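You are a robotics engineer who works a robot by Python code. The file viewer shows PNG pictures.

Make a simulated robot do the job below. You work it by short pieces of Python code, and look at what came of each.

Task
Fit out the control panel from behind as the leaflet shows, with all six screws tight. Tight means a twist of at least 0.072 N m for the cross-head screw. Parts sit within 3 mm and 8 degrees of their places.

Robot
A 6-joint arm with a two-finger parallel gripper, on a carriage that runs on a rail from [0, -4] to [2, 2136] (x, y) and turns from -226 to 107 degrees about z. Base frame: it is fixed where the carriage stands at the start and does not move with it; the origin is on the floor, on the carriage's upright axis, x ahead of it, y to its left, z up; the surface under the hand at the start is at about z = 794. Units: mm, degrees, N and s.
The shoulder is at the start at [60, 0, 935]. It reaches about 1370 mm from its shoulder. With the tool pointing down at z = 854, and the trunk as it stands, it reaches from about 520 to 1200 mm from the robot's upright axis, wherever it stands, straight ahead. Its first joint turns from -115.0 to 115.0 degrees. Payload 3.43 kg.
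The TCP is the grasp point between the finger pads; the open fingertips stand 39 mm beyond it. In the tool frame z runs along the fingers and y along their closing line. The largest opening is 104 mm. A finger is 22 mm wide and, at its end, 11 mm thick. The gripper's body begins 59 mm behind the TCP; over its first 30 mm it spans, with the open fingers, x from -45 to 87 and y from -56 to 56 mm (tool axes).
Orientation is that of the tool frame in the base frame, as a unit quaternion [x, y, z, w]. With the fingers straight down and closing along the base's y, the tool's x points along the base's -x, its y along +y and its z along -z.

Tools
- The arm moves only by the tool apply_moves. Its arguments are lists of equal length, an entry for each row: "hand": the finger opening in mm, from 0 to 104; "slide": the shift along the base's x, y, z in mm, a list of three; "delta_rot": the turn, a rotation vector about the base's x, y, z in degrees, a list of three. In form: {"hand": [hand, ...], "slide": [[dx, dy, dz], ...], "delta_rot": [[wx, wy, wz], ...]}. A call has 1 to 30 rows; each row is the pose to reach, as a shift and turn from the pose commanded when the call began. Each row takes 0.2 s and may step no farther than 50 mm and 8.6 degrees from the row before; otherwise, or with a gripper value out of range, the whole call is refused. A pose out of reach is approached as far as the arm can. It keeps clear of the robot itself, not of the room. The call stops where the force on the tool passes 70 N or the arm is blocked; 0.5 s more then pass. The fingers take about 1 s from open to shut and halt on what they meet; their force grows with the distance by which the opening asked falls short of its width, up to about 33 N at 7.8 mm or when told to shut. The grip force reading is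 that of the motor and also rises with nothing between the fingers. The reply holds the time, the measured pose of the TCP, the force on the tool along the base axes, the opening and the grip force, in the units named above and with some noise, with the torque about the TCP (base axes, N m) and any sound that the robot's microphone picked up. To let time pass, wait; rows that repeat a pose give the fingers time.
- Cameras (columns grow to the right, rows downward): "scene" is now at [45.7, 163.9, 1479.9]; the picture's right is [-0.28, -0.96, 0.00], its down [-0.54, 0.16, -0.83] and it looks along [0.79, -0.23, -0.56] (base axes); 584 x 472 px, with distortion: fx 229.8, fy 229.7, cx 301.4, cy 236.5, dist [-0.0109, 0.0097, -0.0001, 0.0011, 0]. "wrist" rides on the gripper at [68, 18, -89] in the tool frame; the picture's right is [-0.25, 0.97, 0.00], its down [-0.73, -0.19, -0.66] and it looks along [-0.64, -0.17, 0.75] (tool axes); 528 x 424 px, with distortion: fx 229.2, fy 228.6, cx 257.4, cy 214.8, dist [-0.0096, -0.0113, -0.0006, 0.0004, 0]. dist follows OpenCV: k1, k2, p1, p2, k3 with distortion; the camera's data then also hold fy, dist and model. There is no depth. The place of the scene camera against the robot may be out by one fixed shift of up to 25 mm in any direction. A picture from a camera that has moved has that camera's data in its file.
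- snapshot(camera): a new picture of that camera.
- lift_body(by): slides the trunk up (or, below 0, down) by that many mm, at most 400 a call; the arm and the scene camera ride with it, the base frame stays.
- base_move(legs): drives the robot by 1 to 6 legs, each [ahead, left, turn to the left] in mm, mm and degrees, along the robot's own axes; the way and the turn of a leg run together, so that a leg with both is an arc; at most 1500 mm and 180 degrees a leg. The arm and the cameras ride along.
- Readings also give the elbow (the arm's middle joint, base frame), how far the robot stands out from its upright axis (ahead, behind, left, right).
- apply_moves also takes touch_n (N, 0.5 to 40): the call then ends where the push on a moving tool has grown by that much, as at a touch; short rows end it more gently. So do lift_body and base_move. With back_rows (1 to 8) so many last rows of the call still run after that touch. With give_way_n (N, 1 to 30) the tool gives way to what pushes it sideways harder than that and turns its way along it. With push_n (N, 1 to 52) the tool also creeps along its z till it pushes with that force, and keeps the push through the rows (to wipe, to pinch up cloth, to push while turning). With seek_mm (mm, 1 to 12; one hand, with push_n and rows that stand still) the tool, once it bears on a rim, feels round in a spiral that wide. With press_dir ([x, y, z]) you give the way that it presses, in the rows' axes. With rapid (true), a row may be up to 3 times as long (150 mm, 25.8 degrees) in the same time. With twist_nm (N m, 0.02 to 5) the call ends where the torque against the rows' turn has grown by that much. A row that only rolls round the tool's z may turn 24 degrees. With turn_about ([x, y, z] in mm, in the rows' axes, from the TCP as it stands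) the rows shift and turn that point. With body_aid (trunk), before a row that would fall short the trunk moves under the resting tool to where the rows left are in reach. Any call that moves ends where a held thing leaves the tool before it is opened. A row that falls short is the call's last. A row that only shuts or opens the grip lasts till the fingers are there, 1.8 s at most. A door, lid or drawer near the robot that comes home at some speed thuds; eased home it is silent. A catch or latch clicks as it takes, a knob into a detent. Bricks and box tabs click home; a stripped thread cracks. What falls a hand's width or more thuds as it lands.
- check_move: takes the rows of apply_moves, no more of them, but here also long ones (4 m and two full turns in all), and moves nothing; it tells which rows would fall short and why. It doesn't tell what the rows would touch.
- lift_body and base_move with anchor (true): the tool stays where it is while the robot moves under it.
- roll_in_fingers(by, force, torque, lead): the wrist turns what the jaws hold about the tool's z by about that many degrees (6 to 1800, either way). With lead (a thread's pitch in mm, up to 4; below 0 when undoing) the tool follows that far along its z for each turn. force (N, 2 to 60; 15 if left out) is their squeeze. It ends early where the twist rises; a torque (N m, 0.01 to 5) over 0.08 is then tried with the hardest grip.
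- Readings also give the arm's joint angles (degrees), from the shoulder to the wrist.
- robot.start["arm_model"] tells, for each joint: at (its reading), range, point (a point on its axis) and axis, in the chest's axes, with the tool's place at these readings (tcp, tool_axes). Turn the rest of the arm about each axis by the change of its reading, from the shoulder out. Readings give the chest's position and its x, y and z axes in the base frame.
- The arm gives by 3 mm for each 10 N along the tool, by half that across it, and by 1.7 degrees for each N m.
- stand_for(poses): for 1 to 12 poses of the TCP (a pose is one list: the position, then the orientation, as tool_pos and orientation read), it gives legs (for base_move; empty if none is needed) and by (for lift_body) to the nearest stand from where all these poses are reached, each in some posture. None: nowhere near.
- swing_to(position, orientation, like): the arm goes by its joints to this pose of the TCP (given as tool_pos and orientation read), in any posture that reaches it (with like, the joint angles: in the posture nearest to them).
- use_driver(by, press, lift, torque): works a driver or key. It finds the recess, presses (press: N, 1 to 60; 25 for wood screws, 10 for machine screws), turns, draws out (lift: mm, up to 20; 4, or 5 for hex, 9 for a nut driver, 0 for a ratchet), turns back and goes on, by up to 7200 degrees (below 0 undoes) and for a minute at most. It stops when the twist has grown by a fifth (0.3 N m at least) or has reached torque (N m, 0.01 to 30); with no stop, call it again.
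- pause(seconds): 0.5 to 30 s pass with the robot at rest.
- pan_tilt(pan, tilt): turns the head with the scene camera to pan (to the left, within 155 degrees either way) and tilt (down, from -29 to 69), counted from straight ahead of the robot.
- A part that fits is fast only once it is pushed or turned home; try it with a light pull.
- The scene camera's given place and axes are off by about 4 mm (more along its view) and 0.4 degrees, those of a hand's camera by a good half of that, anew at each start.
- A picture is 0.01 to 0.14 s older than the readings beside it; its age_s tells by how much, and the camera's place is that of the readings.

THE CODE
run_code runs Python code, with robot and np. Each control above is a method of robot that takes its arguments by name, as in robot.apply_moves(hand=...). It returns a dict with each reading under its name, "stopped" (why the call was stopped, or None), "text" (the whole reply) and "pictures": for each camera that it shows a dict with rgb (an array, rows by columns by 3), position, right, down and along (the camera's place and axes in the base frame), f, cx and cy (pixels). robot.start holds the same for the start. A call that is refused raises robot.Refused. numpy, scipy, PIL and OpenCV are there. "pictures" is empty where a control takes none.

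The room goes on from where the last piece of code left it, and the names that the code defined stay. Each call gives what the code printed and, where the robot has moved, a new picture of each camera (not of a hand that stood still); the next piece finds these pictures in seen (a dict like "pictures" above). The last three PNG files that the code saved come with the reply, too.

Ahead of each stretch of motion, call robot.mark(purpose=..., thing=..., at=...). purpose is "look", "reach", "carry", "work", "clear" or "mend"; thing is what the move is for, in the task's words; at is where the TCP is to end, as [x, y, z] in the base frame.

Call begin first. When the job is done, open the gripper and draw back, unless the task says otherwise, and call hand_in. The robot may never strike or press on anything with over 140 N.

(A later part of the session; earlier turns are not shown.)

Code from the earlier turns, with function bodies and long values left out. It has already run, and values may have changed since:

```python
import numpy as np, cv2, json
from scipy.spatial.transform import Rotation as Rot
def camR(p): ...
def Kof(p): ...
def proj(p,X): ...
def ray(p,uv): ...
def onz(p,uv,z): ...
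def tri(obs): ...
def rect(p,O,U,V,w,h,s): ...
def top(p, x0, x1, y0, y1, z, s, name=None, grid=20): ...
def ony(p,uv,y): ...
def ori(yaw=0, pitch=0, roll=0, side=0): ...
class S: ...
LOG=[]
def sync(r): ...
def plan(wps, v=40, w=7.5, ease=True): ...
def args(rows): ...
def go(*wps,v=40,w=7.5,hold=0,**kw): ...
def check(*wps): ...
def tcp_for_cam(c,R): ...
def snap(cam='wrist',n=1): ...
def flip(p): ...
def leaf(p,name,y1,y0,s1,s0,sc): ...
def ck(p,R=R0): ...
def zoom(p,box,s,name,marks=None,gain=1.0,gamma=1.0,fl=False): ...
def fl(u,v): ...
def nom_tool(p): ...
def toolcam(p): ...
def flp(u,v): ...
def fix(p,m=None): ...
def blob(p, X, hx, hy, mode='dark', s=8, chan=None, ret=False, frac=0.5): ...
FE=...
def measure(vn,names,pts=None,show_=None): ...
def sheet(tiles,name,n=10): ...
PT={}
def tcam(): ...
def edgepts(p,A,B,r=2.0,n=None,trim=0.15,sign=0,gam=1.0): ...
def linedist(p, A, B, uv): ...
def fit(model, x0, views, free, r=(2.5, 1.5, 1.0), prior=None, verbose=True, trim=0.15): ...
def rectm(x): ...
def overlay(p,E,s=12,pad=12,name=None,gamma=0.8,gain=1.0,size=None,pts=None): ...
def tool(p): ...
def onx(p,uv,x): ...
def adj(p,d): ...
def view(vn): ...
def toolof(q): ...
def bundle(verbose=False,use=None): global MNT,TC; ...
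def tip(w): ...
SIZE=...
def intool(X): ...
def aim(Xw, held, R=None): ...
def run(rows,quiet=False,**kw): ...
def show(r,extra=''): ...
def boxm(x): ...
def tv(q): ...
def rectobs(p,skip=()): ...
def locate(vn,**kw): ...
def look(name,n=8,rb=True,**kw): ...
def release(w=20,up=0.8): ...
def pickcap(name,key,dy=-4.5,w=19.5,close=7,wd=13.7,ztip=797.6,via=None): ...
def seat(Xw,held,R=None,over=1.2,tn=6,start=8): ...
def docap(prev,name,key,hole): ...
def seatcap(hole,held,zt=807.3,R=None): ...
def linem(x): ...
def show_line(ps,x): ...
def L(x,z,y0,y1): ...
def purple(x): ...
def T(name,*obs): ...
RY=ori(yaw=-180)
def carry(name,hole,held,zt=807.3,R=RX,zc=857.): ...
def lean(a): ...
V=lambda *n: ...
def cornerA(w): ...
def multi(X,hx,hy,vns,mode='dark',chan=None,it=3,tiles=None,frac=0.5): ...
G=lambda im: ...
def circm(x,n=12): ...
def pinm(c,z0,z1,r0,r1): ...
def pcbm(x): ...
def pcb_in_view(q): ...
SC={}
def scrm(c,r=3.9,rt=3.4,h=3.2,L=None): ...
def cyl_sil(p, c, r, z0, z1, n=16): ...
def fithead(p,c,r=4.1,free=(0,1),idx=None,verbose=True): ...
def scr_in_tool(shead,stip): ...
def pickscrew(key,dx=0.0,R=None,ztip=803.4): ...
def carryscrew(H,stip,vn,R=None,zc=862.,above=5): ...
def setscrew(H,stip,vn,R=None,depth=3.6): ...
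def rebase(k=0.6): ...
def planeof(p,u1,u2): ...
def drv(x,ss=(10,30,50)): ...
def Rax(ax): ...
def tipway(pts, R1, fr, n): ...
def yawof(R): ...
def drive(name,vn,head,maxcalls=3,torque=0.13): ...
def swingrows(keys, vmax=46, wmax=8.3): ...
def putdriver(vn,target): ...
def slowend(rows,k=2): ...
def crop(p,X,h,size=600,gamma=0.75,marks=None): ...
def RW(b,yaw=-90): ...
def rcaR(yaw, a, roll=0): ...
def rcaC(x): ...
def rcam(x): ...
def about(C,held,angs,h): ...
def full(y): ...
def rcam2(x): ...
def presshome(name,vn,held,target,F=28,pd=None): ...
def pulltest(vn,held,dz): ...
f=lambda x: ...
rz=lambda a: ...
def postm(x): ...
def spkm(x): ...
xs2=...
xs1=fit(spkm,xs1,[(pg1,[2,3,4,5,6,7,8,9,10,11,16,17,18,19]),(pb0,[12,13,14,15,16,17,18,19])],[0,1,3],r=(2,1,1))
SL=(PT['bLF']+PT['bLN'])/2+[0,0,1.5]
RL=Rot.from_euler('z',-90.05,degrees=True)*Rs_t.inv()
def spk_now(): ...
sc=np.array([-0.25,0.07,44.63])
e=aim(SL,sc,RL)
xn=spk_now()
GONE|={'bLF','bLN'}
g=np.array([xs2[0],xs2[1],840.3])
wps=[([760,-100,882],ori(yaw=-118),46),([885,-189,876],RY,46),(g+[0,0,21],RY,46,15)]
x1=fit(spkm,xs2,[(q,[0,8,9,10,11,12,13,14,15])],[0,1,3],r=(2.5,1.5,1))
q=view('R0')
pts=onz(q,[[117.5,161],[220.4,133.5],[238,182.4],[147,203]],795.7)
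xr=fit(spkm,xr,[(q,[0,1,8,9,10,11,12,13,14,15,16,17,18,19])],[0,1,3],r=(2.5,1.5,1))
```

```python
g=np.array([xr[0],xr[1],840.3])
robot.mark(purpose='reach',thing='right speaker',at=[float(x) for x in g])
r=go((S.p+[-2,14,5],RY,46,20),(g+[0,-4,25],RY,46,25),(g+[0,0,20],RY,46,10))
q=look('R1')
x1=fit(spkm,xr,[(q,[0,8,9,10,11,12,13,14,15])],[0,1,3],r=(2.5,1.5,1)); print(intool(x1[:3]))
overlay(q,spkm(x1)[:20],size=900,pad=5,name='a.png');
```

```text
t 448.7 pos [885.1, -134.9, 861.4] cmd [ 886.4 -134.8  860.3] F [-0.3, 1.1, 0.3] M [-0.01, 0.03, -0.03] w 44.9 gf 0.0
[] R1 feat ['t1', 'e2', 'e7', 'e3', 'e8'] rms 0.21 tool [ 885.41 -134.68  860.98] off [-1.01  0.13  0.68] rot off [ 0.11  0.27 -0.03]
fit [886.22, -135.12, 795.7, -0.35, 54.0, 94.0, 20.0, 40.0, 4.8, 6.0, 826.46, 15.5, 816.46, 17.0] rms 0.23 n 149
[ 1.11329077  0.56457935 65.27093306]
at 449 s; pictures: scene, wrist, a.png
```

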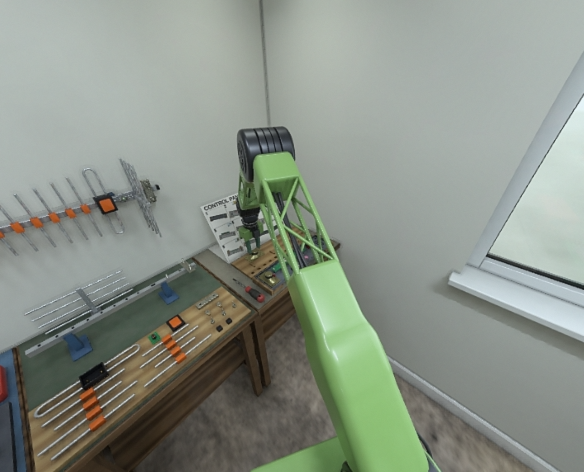

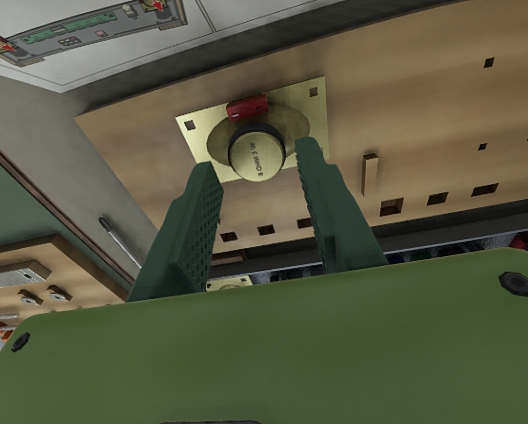

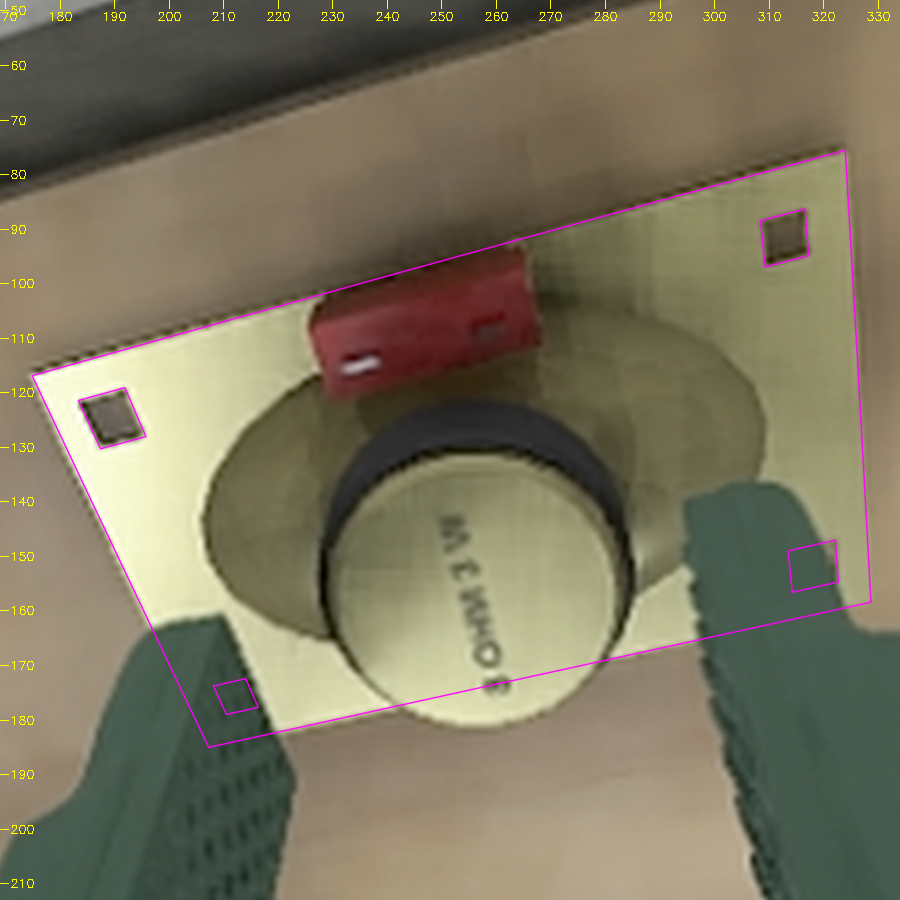

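```python
d=S.Rm.apply(intool(x1[:3])-[0,0,44.5]); g=S.p+d
r=go((g+[0,0,7],RY,46,8),(g,RY,46,3.5),touch_n=4,quiet=False)
r=go((None,None,0))
q=look('R2',rb=False)
x2=fit(spkm,x1,[(q,[0,8,9,10,11,12,13,14,15])],[0,1,3],r=(2.5,1.5,1)); print(intool(x2[:3]))
overlay(q,spkm(x2)[:20],size=900,pad=5,name='a.png');
```

```text
t 450.0 pos [886.7, -135.0, 838.9] cmd [ 886.8 -135.3  839.9] F [0.7, -0.2, 0.3] M [0.03, -0.01, 0.01] w 44.9 gf 0.1
 t 451.3 pos [886.6, -134.7, 839.1] cmd [ 886.8 -135.3  839.9] F [0.2, 0.2, -0.6] M [0.01, 0.03, 0.0] w 34.7 gf 33.0
    mean force: [0.01, 0.14, 0.03]
[] R2 feat ['t1', 'e7', 'e3', 'e8'] rms 0.16 tool [ 887.04 -135.15  839.94] off [0.21 0.1  0.01] rot off [-0.16  0.05 -0.05]
fit [886.51, -135.09, 795.7, -0.26, 54.0, 94.0, 20.0, 40.0, 4.8, 6.0, 826.46, 15.5, 816.46, 17.0] rms 0.24 n 165
[-0.49552819 -0.18660475 44.23954411]
at 451 s; pictures: scene, wrist, a.png
```

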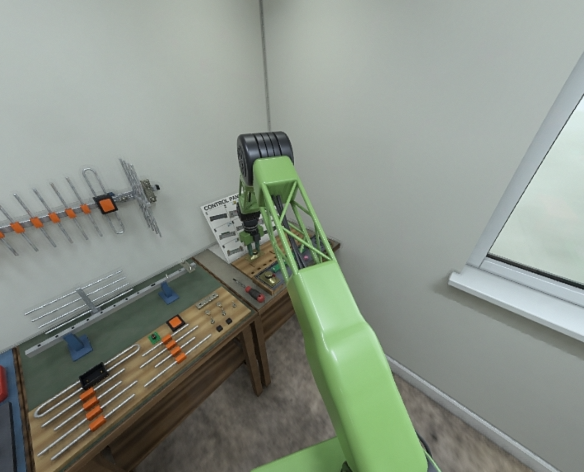

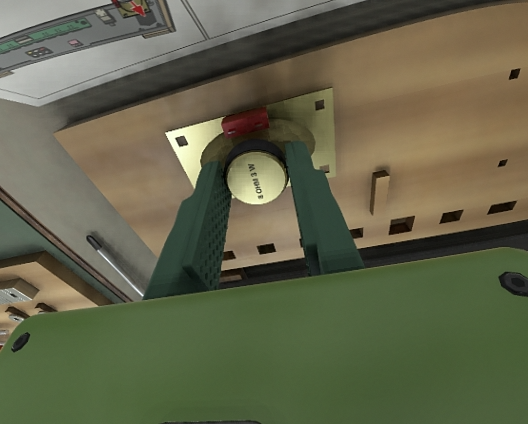

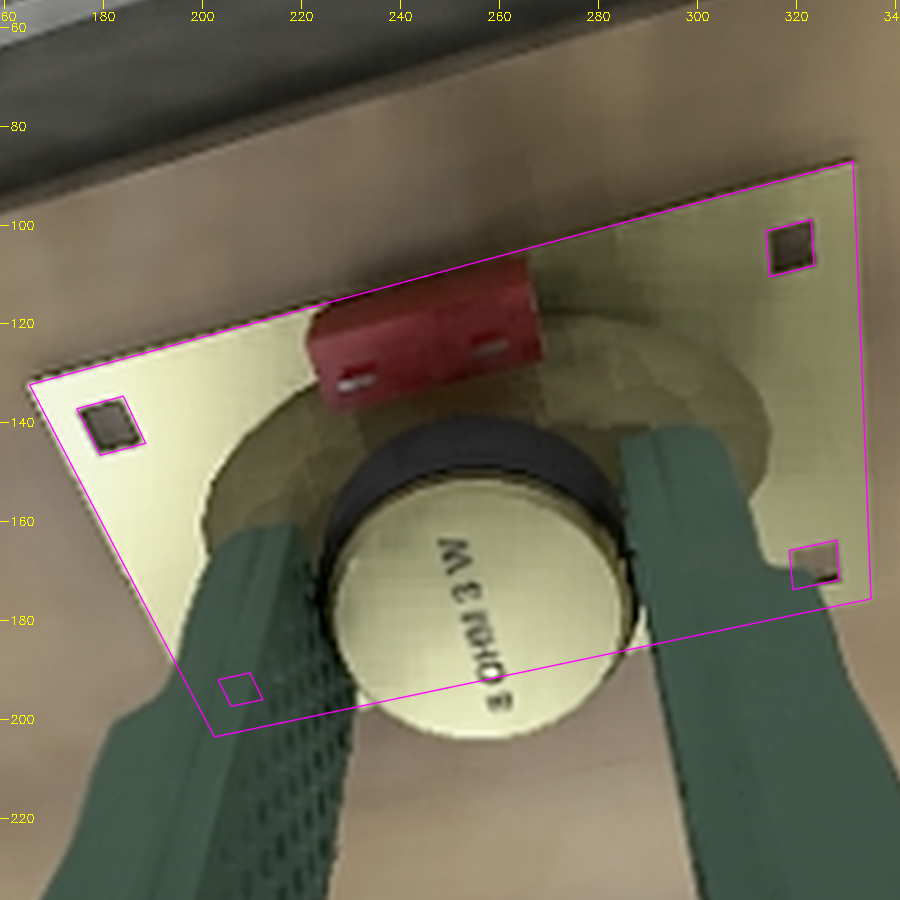

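```python
sc=intool(x2[:3]); Rs_t=S.Rm.inv()*Rot.from_euler('z',x2[3],degrees=True)
SR=(PT['bRR']+PT['bRN'])/2+[0,0,1.5]; print(SR, PT['bRR']-PT['bRN'])
RL=Rot.from_euler('z',89.97,degrees=True)*Rs_t.inv(); print(RL.as_matrix().round(4))
e=aim(SR,sc,RL)
robot.mark(purpose='carry',thing='right speaker',at=[float(x) for x in e])
p=S.p.copy()
wps=[(p+[0,0,10],None,None,5),(p+[-3,-14,32],ori(yaw=-176),None),([838,-330,882],ori(yaw=-118),None),([782,-420,880],RL,None),(e+[6,1,23],RL,None),(e+[0,0,11],RL,None,8)]
check(*wps)
r=go(*wps,v=42)
q=look('R3')
xn=spk_now(); print(np.round(xn[:4],2),SR)
x3=fit(spkm,xn,[(q,[0,8,9,10,11,12,13,14,15])],[0,1,3],r=(2.5,1.5,1)); print(intool(x3[:3]))
overlay(q,spkm(x3)[:20],size=900,pad=25,name='a.png',pts=proj(q,[[742.7,-411.9,811],[662.65,-451.9,811],PT['bRN'],PT['bRR']]));
```

```text
[ 702.66068015 -431.88748967  806.64645304] [ 8.00146000e+01 -4.00332328e+01  2.78892278e-02]
[[-3.2e-03  1.0e+00  2.8e-03]
 [ 1.0e+00  3.2e-03 -8.0e-04]
 [-8.0e-04  2.8e-03 -1.0e+00]]
every row is in reach
 t 455.6 pos [702.0, -430.5, 861.7] cmd [ 702.5 -431.3  861.9] F [0.7, 0.1, -0.2] M [0.01, -0.01, 0.01] w 34.7 gf 33.0
[] R3 feat [] rms None tool [ 702.25 -431.11  861.37] off [-0.29  0.22 -0.5 ] rot off [-0.28  0.08  0.11]
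[ 702.14 -431.86  817.14   90.08] [ 702.66068015 -431.88748967  806.64645304]
fit [702.14, -431.71, 817.14, 90.09, 54.0, 94.0, 20.0, 40.0, 4.8, 6.0, 826.46, 15.5, 816.46, 17.0] rms 0.34 n 149
[-0.34327558 -0.18503781 44.23867019]
at 456 s; pictures: scene, wrist, a.png
```

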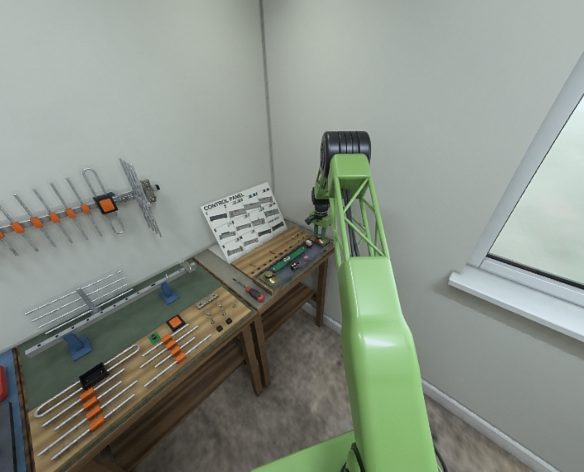

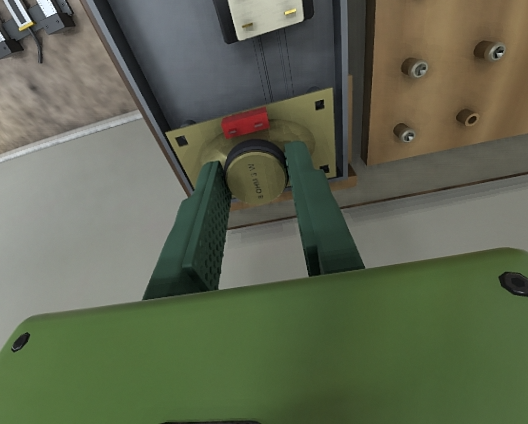

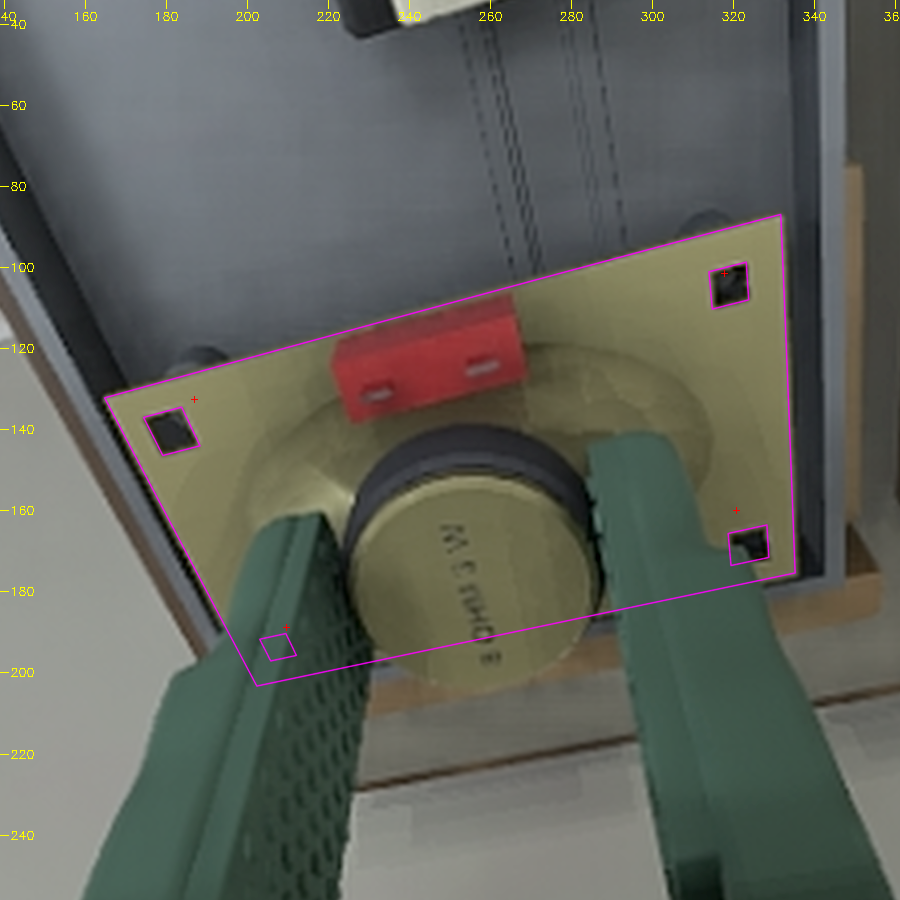

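```python
def wallsR(x):
    dx,dy=x[:2]; z=811.5
    return [(np.array([755.8+dx,-380,z]),np.array([755.8+dx,-455,z])),(np.array([758.9+dx,-380,z]),np.array([758.9+dx,-455,z]))]+circm([662.65+dx,-411.87+dy,797.05,x[2]],16)+circm([742.68+dx,-411.9+dy,797.05,x[3]],16)
pS=view('S3')
print('S3'); w0=fit(wallsR,[0,0,5,4],[(pS,[0,1]+[2+i for i in (14,15,0,1)]+[18+i for i in (14,15,0,1)])],[0,2,3],r=(2,1.2,1),trim=0.05)
sheet([overlay(pS,wallsR(w0),size=700,pad=5),overlay(q,wallsR(w0),size=700,pad=5)],'a.png',n=2)
sheet([crop(q,[662.65,-411.87,797],14,size=500,marks=proj(q,[[662.65+w0[2]*np.cos(a),-411.87+w0[2]*np.sin(a),797.05] for a in np.radians([30,60,90,120,150])])),crop(q,[742.68,-411.87,797],14,size=500,marks=proj(q,[[742.68+w0[3]*np.cos(a),-411.87+w0[3]*np.sin(a),797.05] for a in np.radians([30,60,90,120,150])]))],'b.png',n=2)
```

```text
S3
fit [-0.08, 0.0, 5.43, 4.99] rms 0.11 n 310
at 456 s; pictures: a.png, b.png
```

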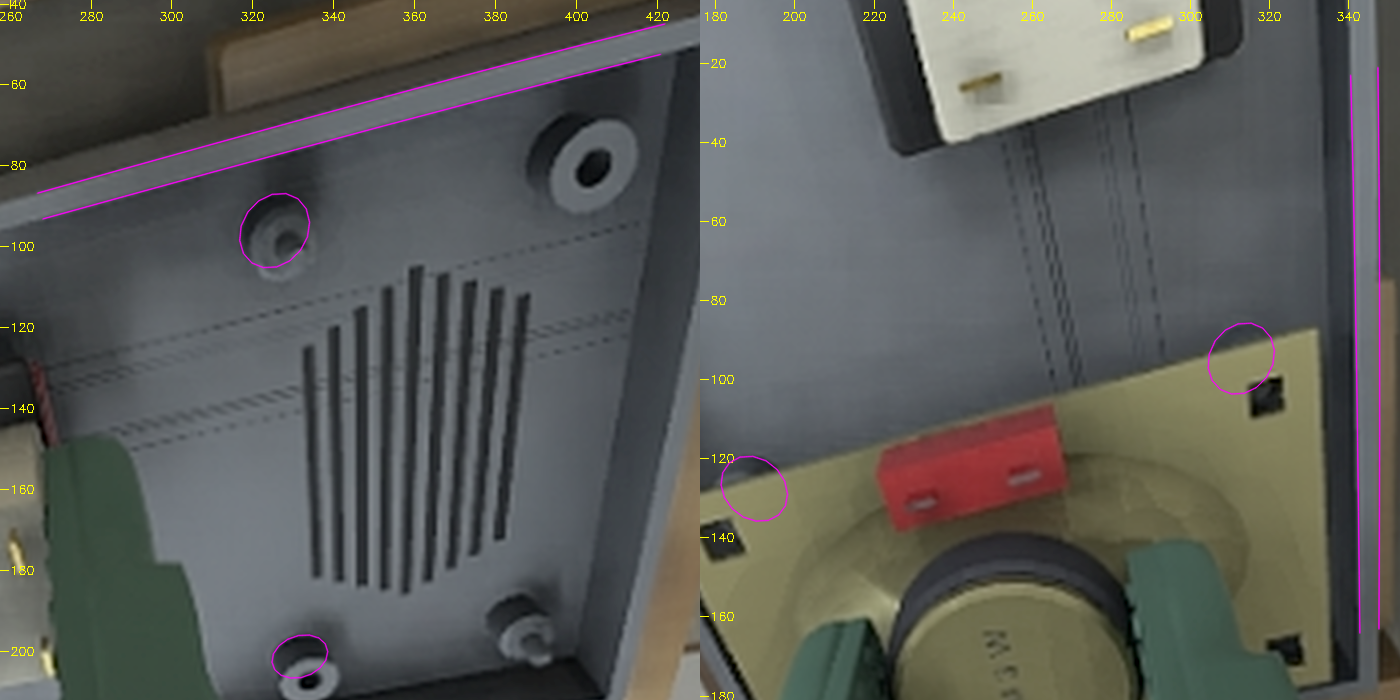

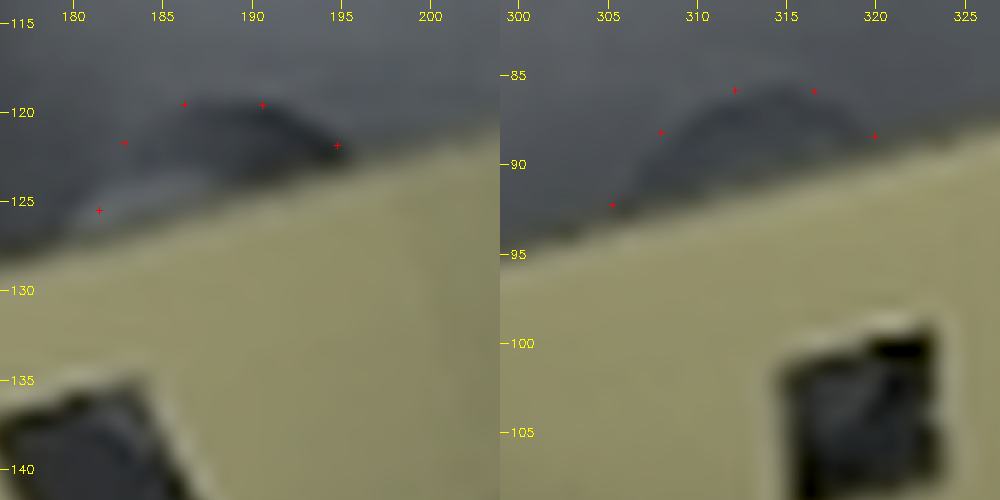

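```python
sc=np.array([-0.35,-0.1,44.24])
e=aim(SR+[0.2,0,0],sc,RL); print(e-S.p)
r=go((e+[0,0,7.5],RL,None,2.5),(e+[0,0,-1.2],RL,None,1.5),touch_n=3,hold=1)
q=look('R4',rb=False)
xn=spk_now(); print(np.round(xn[:4],2),SR)
overlay(q,spkm(xn)[:20],size=900,pad=25,name='a.png',pts=proj(q,[[742.7,-411.9,811],[662.65,-451.9,811],PT['bRN'],PT['bRR']]));
```

```text
[  0.46316213  -0.30209867 -10.6860768 ]
 t 457.5 pos [702.8, -430.8, 849.4] cmd [ 702.8 -431.5  849.7] F [-0.6, -0.6, -0.6] M [0.02, 0.04, -0.03] w 34.7 gf 32.5
[] R4 feat [] rms None tool [ 703.11 -430.56  849.98] off [0.28 0.94 0.29] rot off [ 0.04 -0.22  0.2 ]
[ 703.31 -430.91  805.74   90.17] [ 702.66068015 -431.88748967  806.64645304]
at 458 s; pictures: scene, wrist, a.png
```

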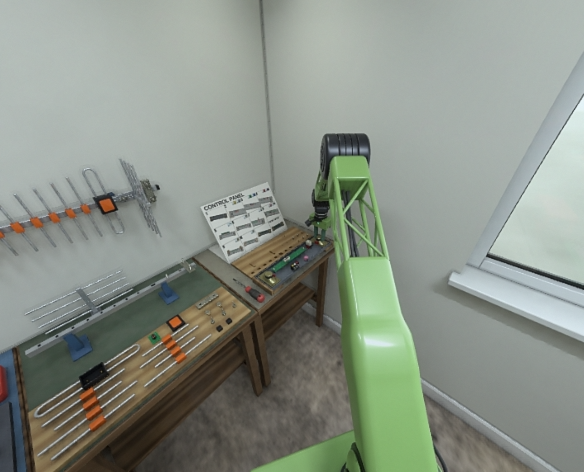

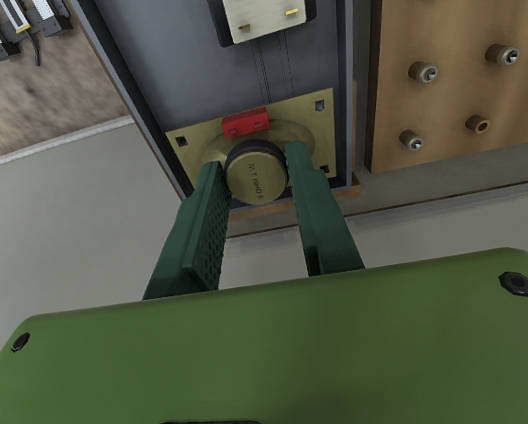

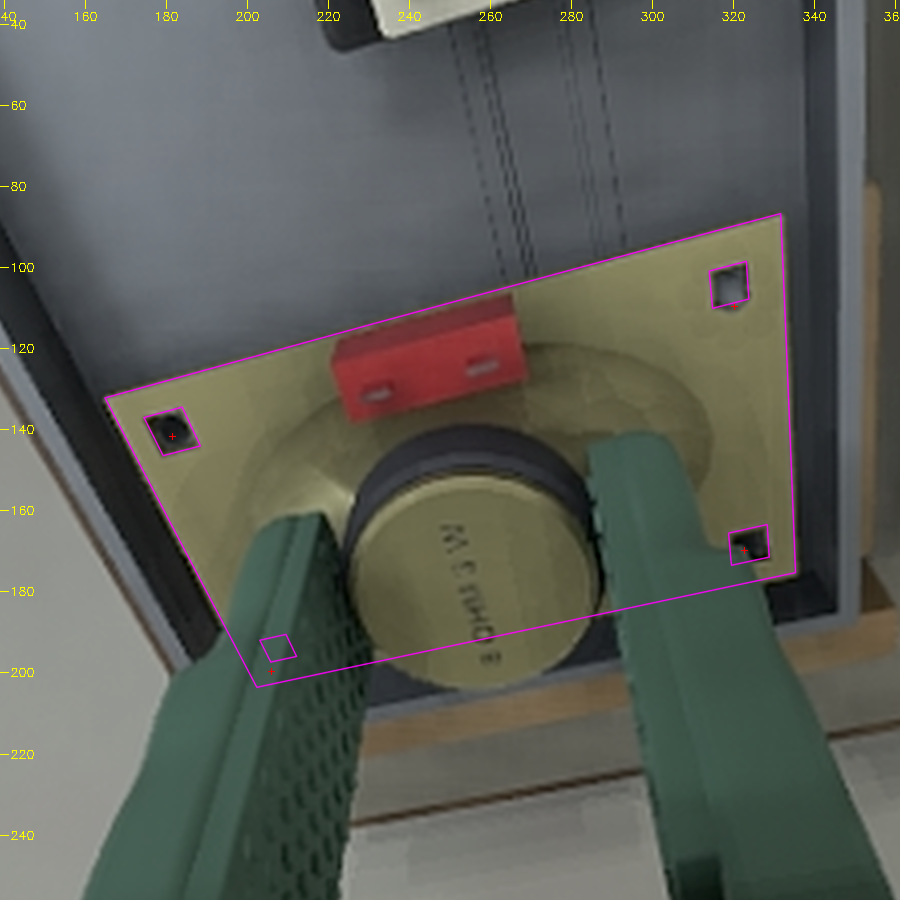

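```python
r=go((S.p+[0,0,-2.4],None,None,0.8),touch_n=2.5,hold=1)
q=look('R5',rb=False)
xn=spk_now(); print(np.round(xn[:4],2),SR)
overlay(q,spkm(xn)[:20],size=900,pad=25,name='a.png',pts=proj(q,[[742.7,-411.9,811],[662.65,-451.9,811],PT['bRN'],PT['bRR']]));
```

```text
t 458.5 pos [702.8, -430.8, 849.5] cmd [ 702.8 -431.5  849.2] F [0.2, -0.3, 0.1] M [-0.02, 0.05, 0.02] w 34.7 gf 32.3
    stopped in row 2: the force on the tool changed by as much as was asked; the commanded pose now lies on the row's line, as far along as the tool got
[] R5 feat [] rms None tool [ 703.06 -430.56  850.03] off [0.23 0.94 0.82] rot off [ 0.04 -0.24  0.2 ]
[ 703.28 -430.91  805.79   90.17] [ 702.66068015 -431.88748967  806.64645304]
at 458 s; pictures: scene, wrist, a.png
```

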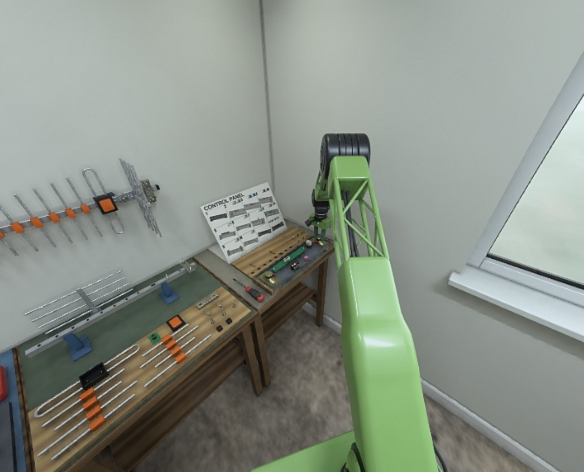

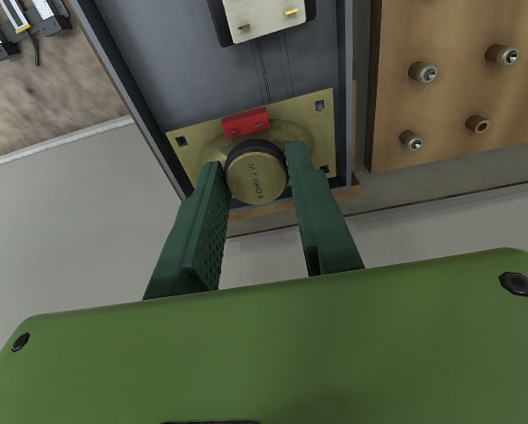

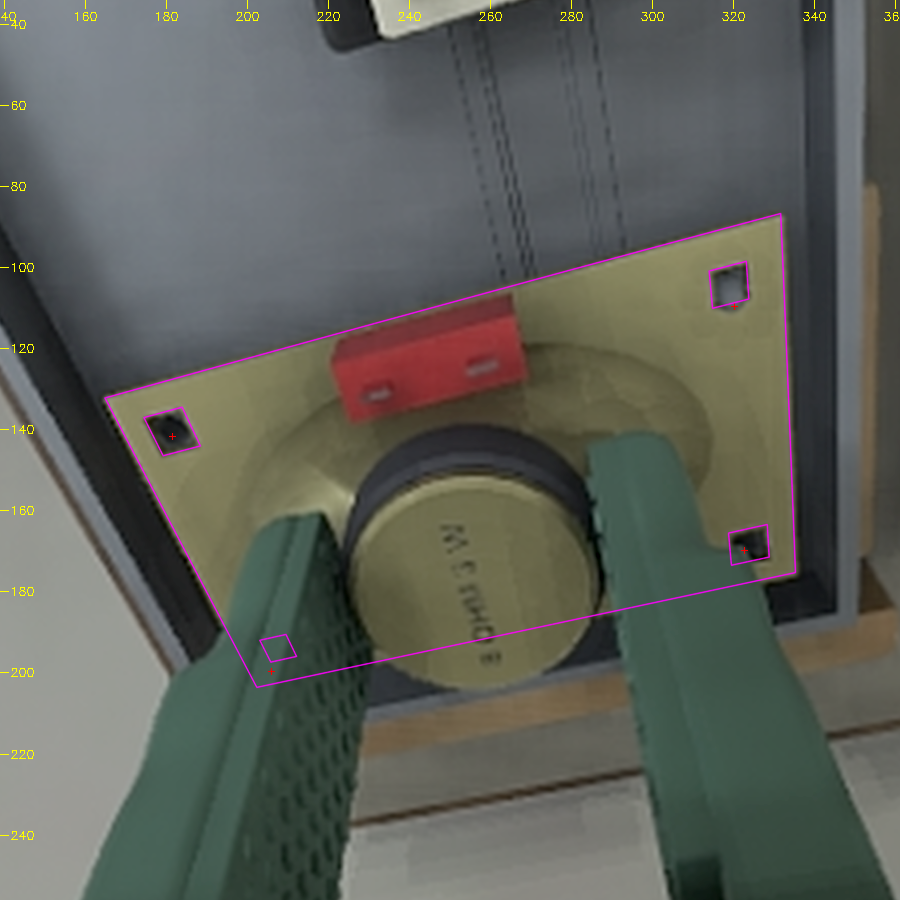

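```python
print(FE['bRR'],SIZE['bRR'],FE['t1'],SIZE['t1'])
for k,c0,vs in (('b',[797.6,-410,806.9],('J0','S0','V1','Ksa')),('c',[797.6,-448,806.9],('J0','J1','J3','V1')),('d',[837.5,-372.1,806.9],('J0','S0','V1')),('e',[837.5,-410,806.9],('J0','S0','V1'))):
    o=[]
    for vn in vs:
        try:
            h=fithead(view(vn),c0,r=4.5,verbose=False); o.append(h[:2]); 
        except Exception as ex: print(vn,ex)
    print(k,np.round(o,2).tolist())
```

```text
([736.7, -453.3, 807], 4.5, 4.5) (3.8, 3.8) ([891, -276, 794], 6, 6) (4.5, 4.5)
b [[799.15, -410.52], [798.17, -409.42], [796.5, -410.74], [797.32, -410.1]]
c [[798.25, -449.41], [798.01, -447.82], [797.77, -447.78], [798.81, -449.08]]
d [[837.76, -372.31], [837.84, -371.58], [835.76, -372.37]]
e [[838.28, -409.95], [837.9, -409.61], [839.99, -410.08]]
at 458 s; pictures: none, as the robot has not moved
```

```python
HB={k:PT[k].copy() for k in ('bRR','bRN','bLF','bLN')}
GONE|={'bRR','bRN'}
SC['b']=np.array([797.7,-410.0,806.9]); SC['c']=np.array([797.7,-448.0,806.9]); SC['d']=np.array([837.6,-372.1,806.9]); SC['e']=np.array([837.6,-410.0,806.9])
RS=ori(yaw=-65)
def toscrew(key,zc=872.,ztip=804.0,first=None):
    c=SC[key]; e=np.array([c[0],c[1],ztip+tip(9.2)])
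    robot.mark(purpose='reach',thing='screw',at=[float(x) for x in e])
    p=S.p.copy(); d=(e-p)*[1,1,0]; u=d/np.linalg.norm(d)
    wps=([] if p[2]>zc-6 else [([*(p+u*3)[:2],zc-3],None,None)])+[([*(e-u*min(45,np.linalg.norm(d)*0.45))[:2],zc],RS,16),(e+[0,0,20]-u*4,RS,16),(e+[0,0,9],RS,16,12)]
    go(*wps,v=45,quiet=True)
    q=look('Ks'+key); h=fithead(q,c,r=4.5); hh=intool(h[:3]); print('head in tool',hh.round(2))
    zoom(q,(225,130,285,190),12,'a.png',marks=proj(q,[h[:3]]))
    return q,hh
def gripscrew(key,hh,ztip=804.0):
    zt=tip(9.2)-(806.9-ztip)
    g=S.p+S.Rm.apply(hh-[0,0,zt])
    go((g,RS,16,4),quiet=True)
    q=look('Kt'+key,rb=False); h=fithead(q,S.t+S.Rm.apply([0,0,zt]) *[1,1,0]+[0,0,806.9-S.t[2]],r=4.5); hh=intool(h[:3]); print('head in tool',hh.round(2))
    zoom(q,(225,140,285,200),12,'a.png',marks=proj(q,[h[:3]]))
    return q,hh
robot.mark(purpose='clear',thing='right speaker',at=[float(x) for x in S.p+[0,0,24]])
r=go((S.p+[0,0,1.2],None,45),(S.p+[0,0,24],None,45,12),quiet=True)
q,hh=toscrew('c')
```

```text
[] Ksc feat ['t3'] rms 0.01 tool [ 798.11 -448.57  835.42] off [ 0.41 -0.57  0.39] rot off [ 0.43  0.04 -0.24]
fit [797.96, -447.8, 806.9, 4.5] rms 0.27 n 38
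head in tool [ 0.56  0.11 28.53]
at 461 s; pictures: scene, wrist, a.png
```

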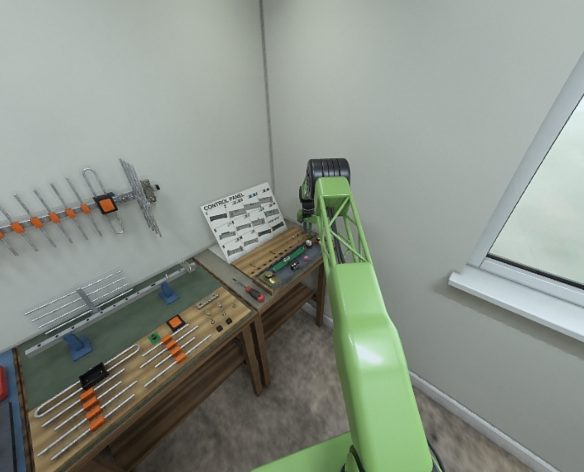

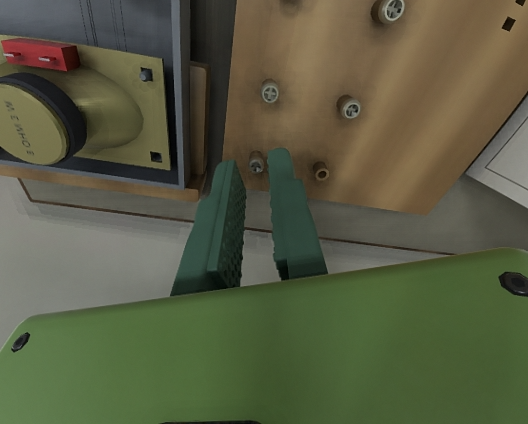

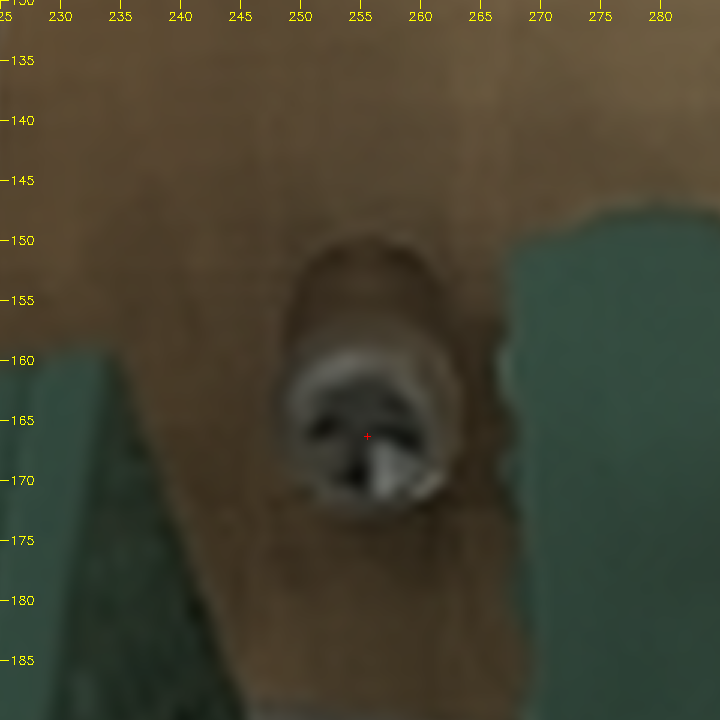

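```python
def gripscrew(key,hh,ztip=804.0):
    zt=tip(9.2)-(806.9-ztip)
    g=S.p+S.Rm.apply(hh-[0,0,zt])
    go((g,RS,16,4),quiet=True)
    q=look('Kt'+key,rb=False); c0=S.t+S.Rm.apply([0,0,zt]); c0[2]=806.9
    h=fithead(q,c0,r=4.5); hh=intool(h[:3]); print('head in tool',hh.round(2))
    zoom(q,(225,140,285,200),12,'a.png',marks=proj(q,[h[:3]]))
    if abs(hh[1])>1.3: return q,None,None
    r=go((None,None,0))
    hh[1]=0; st=hh+S.Rm.inv().apply([0,0,-12.6])
    return q,hh,st
q,shead,stip=gripscrew('c',hh); print(shead,stip)
```

```text
[] Ktc feat [] rms None tool [ 798.81 -446.75  826.5 ] off [1.   0.97 0.62] rot off [-0.26  0.03  0.27]
fit [798.04, -447.45, 806.9, 4.5] rms 0.27 n 45
head in tool [-0.23 -0.95 19.61]
 t 463.1 pos [798.5, -447.1, 826.6] cmd [ 797.8 -447.7  825.9] F [-0.8, -0.2, 1.2] M [-0.03, -0.03, -0.01] w 8.7 gf 33.6
    mean force: [-0.23, 0.05, 0.31]
[-0.22828294  0.         19.60518635] [-1.78366055e-01  3.03933396e-02  3.22050508e+01]
at 463 s; pictures: scene, wrist, a.png
```

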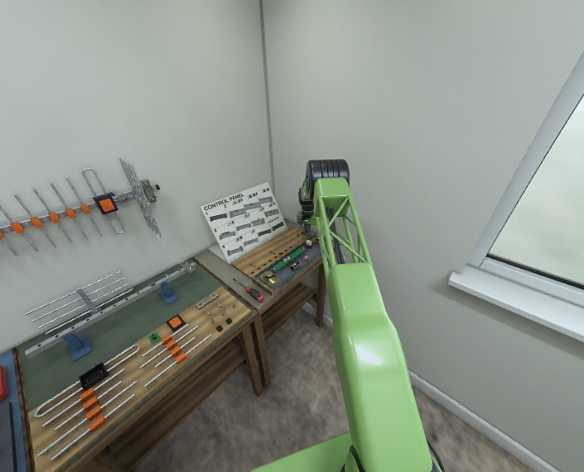

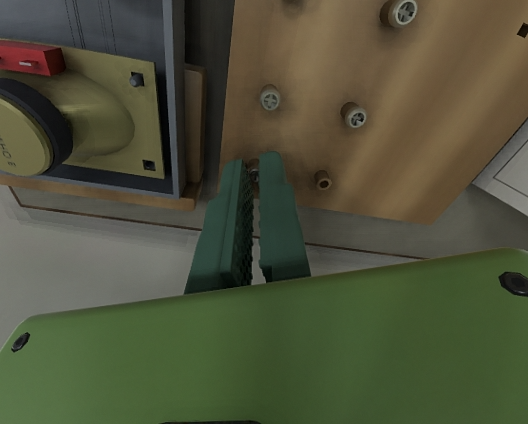

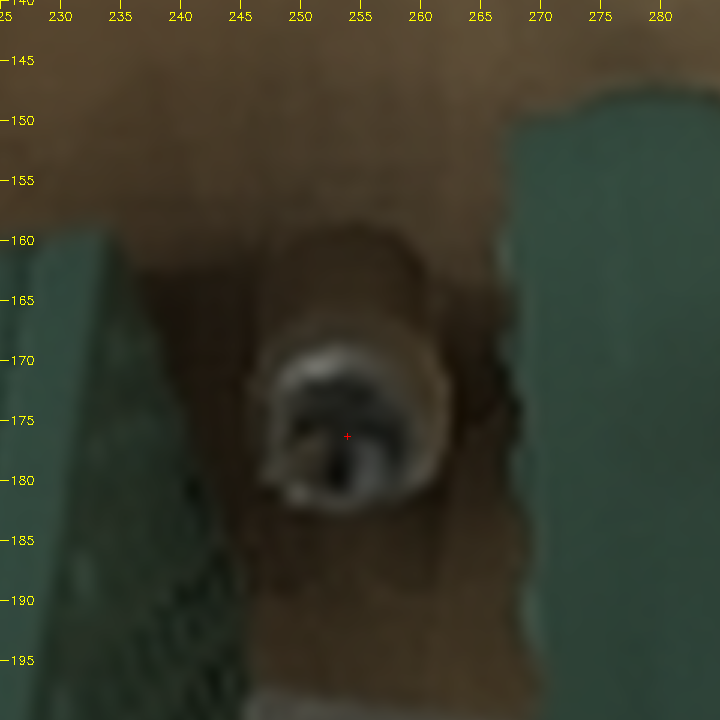

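```python
def holepx(q,H,show=None):
    X=np.array(H,float)
    for k in range(2): C,sz,edge,im,m=blob(q,X,3.2,3.2,ret=True,frac=0.45); X=C
    return C,sz,edge
def carry2(key,stip,vn,zc=874.,above=7.5):
    H=HB[key]; e=aim([H[0],H[1],H[2]+above],stip,RS)
    robot.mark(purpose='carry',thing='screw',at=[float(x) for x in e-[0,0,above+2.5]])
    p=S.p.copy(); d=(e-p)*[1,1,0]; L=np.linalg.norm(d); u=d/L
    wps=[(p+[0,0,12],None,None,6),([*(p+u*min(30,0.25*L))[:2],zc-2],None,None)]
    if L>100: wps+=[([*(e-u*35)[:2],zc],RS,None)]
    wps+=[([*(e-u*4)[:2],max(zc-8,e[2]+5)],RS,None),(e,RS,None,9)]
    r=go(*wps,v=45)
    q=look(vn,rb=False); return q
def hover(q,key,stip,shead):
    H=HB[key]; t=S.t+S.Rm.apply(stip)
    C,sz,edge=holepx(q,H); print('tip',t.round(2),'map',H.round(2),'seen',C.round(2),np.round(sz,1),edge)
    qt=tv(q); E=scr_in_tool(shead,stip)
    a=zoom(q,(232,138,276,190),16,None,gamma=0.6,marks=proj(q,[C]))
    b=a.copy(); lo=np.array([232,138])
    for A,B in E:
        u=((proj(qt,np.array([A,B]))-lo)*16-.5); cv2.polylines(b,[np.round(u*16).astype(np.int32)],False,(255,0,255),1,cv2.LINE_AA,4)
    for A,B in circm([*C,1.9],16):
        u=((proj(q,np.array([A,B]))-lo)*16-.5); cv2.polylines(b,[np.round(u*16).astype(np.int32)],False,(0,255,255),1,cv2.LINE_AA,4)
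    sheet([a,b],'a.png',n=2); return C,t
q=carry2('bRR',stip,'M0',zc=853)
C,t=hover(q,'bRR',stip,shead)
```

```text
t 464.7 pos [742.4, -452.9, 844.9] cmd [ 741.6 -452.6  844.2] F [-0.6, -0.8, -0.5] M [0.0, -0.03, 0.0] w 8.7 gf 32.7
[] M0 feat [] rms None tool [ 741.44 -452.32  844.4 ] off [-0.14  0.25  0.16] rot off [-0.12  0.1   0.33]
tip [ 741.49 -452.54  812.2 ] map [ 742.67 -451.9   805.16] seen [ 741.71 -451.72  805.16] [2.5 5.2] False
at 465 s; pictures: scene, wrist, a.png
```

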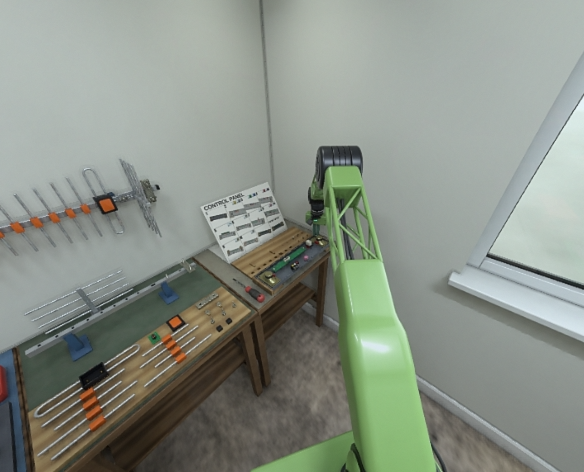

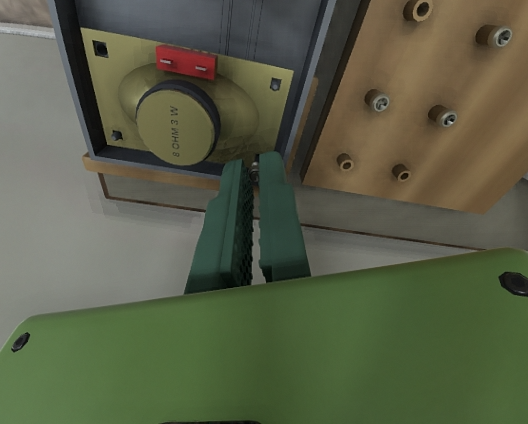

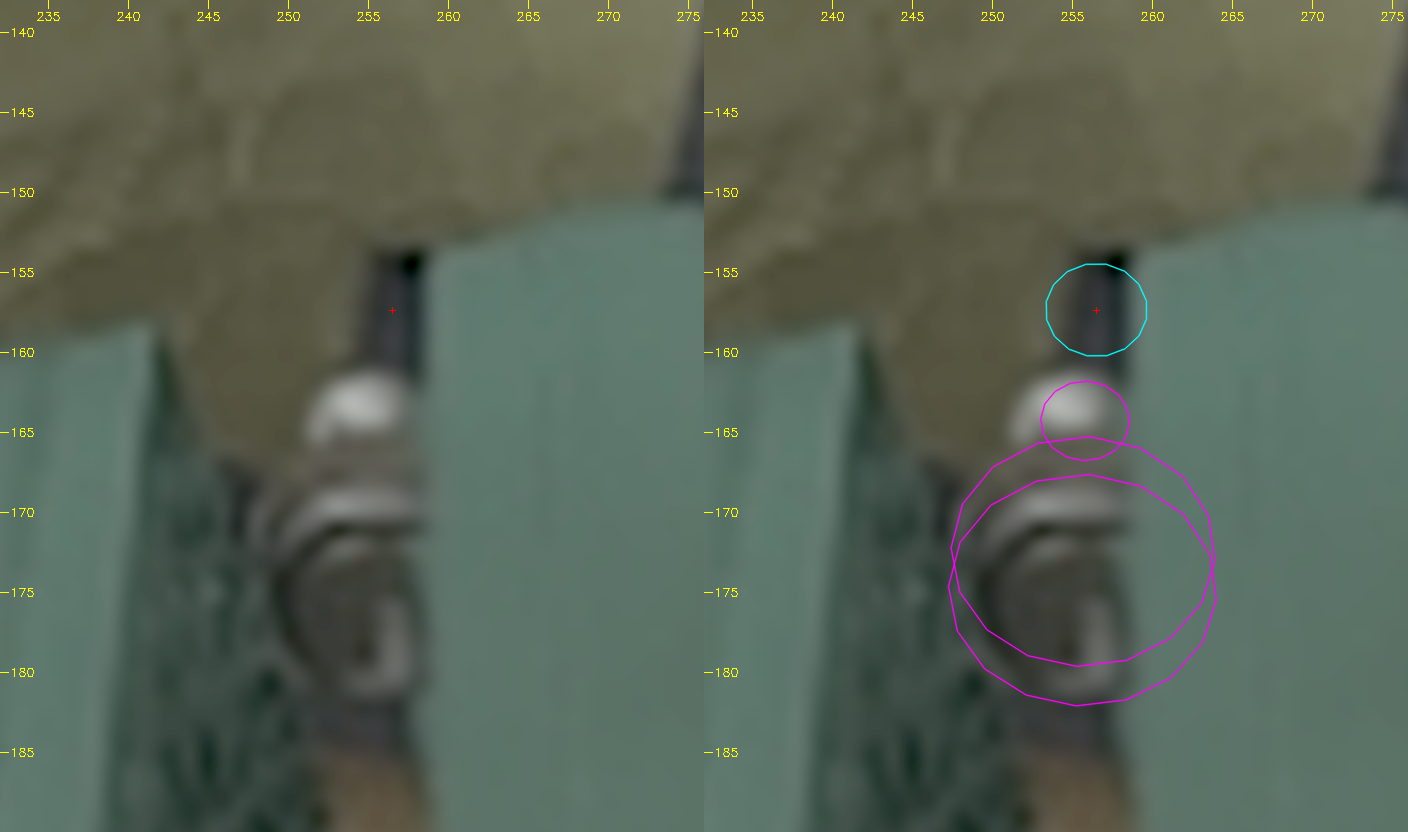

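```python
def spkfit(q,c,yaw,edges,free=(0,1,2,3),verbose=True):
    return fit(spkm,[*c,yaw]+list(xs1[4:]),[(q,edges)],list(free),r=(2.5,1.2,1),verbose=verbose)
# right speaker (yaw 90): edge0 = +y side, edge1 = +x end, edge2 = -y side, edge3 = -x end; holes NL->(662,-452) pin, FL->bRN, FR->(742,-412) pin, NR->bRR
for vn in ('Ksc','Ktc'):
    p=view(vn); x=spkfit(p,SR,90,[1,12,13,14,15,16,17,18,19],free=(0,1,3))
    R=Rot.from_euler('z',x[3],degrees=True); hc=x[:3]+R.apply([-20,-40,-1.5])
    C,sz,edge=holepx(p,hc); print(vn,'square',hc.round(2),'boss hole',C.round(2),np.round(sz,1))
p=view('Ktc'); t1=crop(p,hc,12,size=450,gamma=0.5,marks=proj(p,[hc,C]))
x=spkfit(q,SR,90,[0,3,8,9,10,11,12,13,14,15]); R=Rot.from_euler('z',x[3],degrees=True)
hc=x[:3]+R.apply([-20,-40,-1.5]); print('M0 bRR square',hc.round(2))
hn=x[:3]+R.apply([20,40,-1.5]); Cn,sz,edge=holepx(q,hn); print('bRN square',hn.round(2),Cn.round(2),np.round(sz,1))
t2=crop(q,hn,12,size=450,gamma=0.5,marks=proj(q,[hn,Cn]))
t3=cv2.resize(overlay(q,spkm(x)[:20],size=450,pad=5),(450,450))
sheet([t1,t2,t3],'a.png',n=3)
sheet([zoom(view(n),(232,150,276,190),10,None,gamma=0.6) for n in ('K2','K3','K8','K9','M0')],'b.png',n=3)
```

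```text
fit [703.25, -431.81, 806.65, 90.08, 54.0, 94.0, 20.0, 40.0, 4.8, 6.0, 826.46, 15.5, 816.46, 17.0] rms 0.25 n 133
Ksc square [ 743.28 -451.76  805.15] boss hole [ 742.09 -452.02  805.15] [4.9 4.4]
fit [703.3, -431.45, 806.65, 90.1, 54.0, 94.0, 20.0, 40.0, 4.8, 6.0, 826.46, 15.5, 816.46, 17.0] rms 0.24 n 138
Ktc square [ 743.33 -451.37  805.15] boss hole [ 742.12 -451.74  805.15] [4.7 4.3]
fit [703.22, -431.31, 806.99, 90.23, 54.0, 94.0, 20.0, 40.0, 4.8, 6.0, 826.46, 15.5, 816.46, 17.0] rms 0.15 n 297
M0 bRR square [ 743.3  -451.15  805.49]
bRN square [ 663.15 -411.47  805.49] [ 663.01 -411.7   805.49] [4.  3.7]
at 465 s; pictures: a.png, b.png
```

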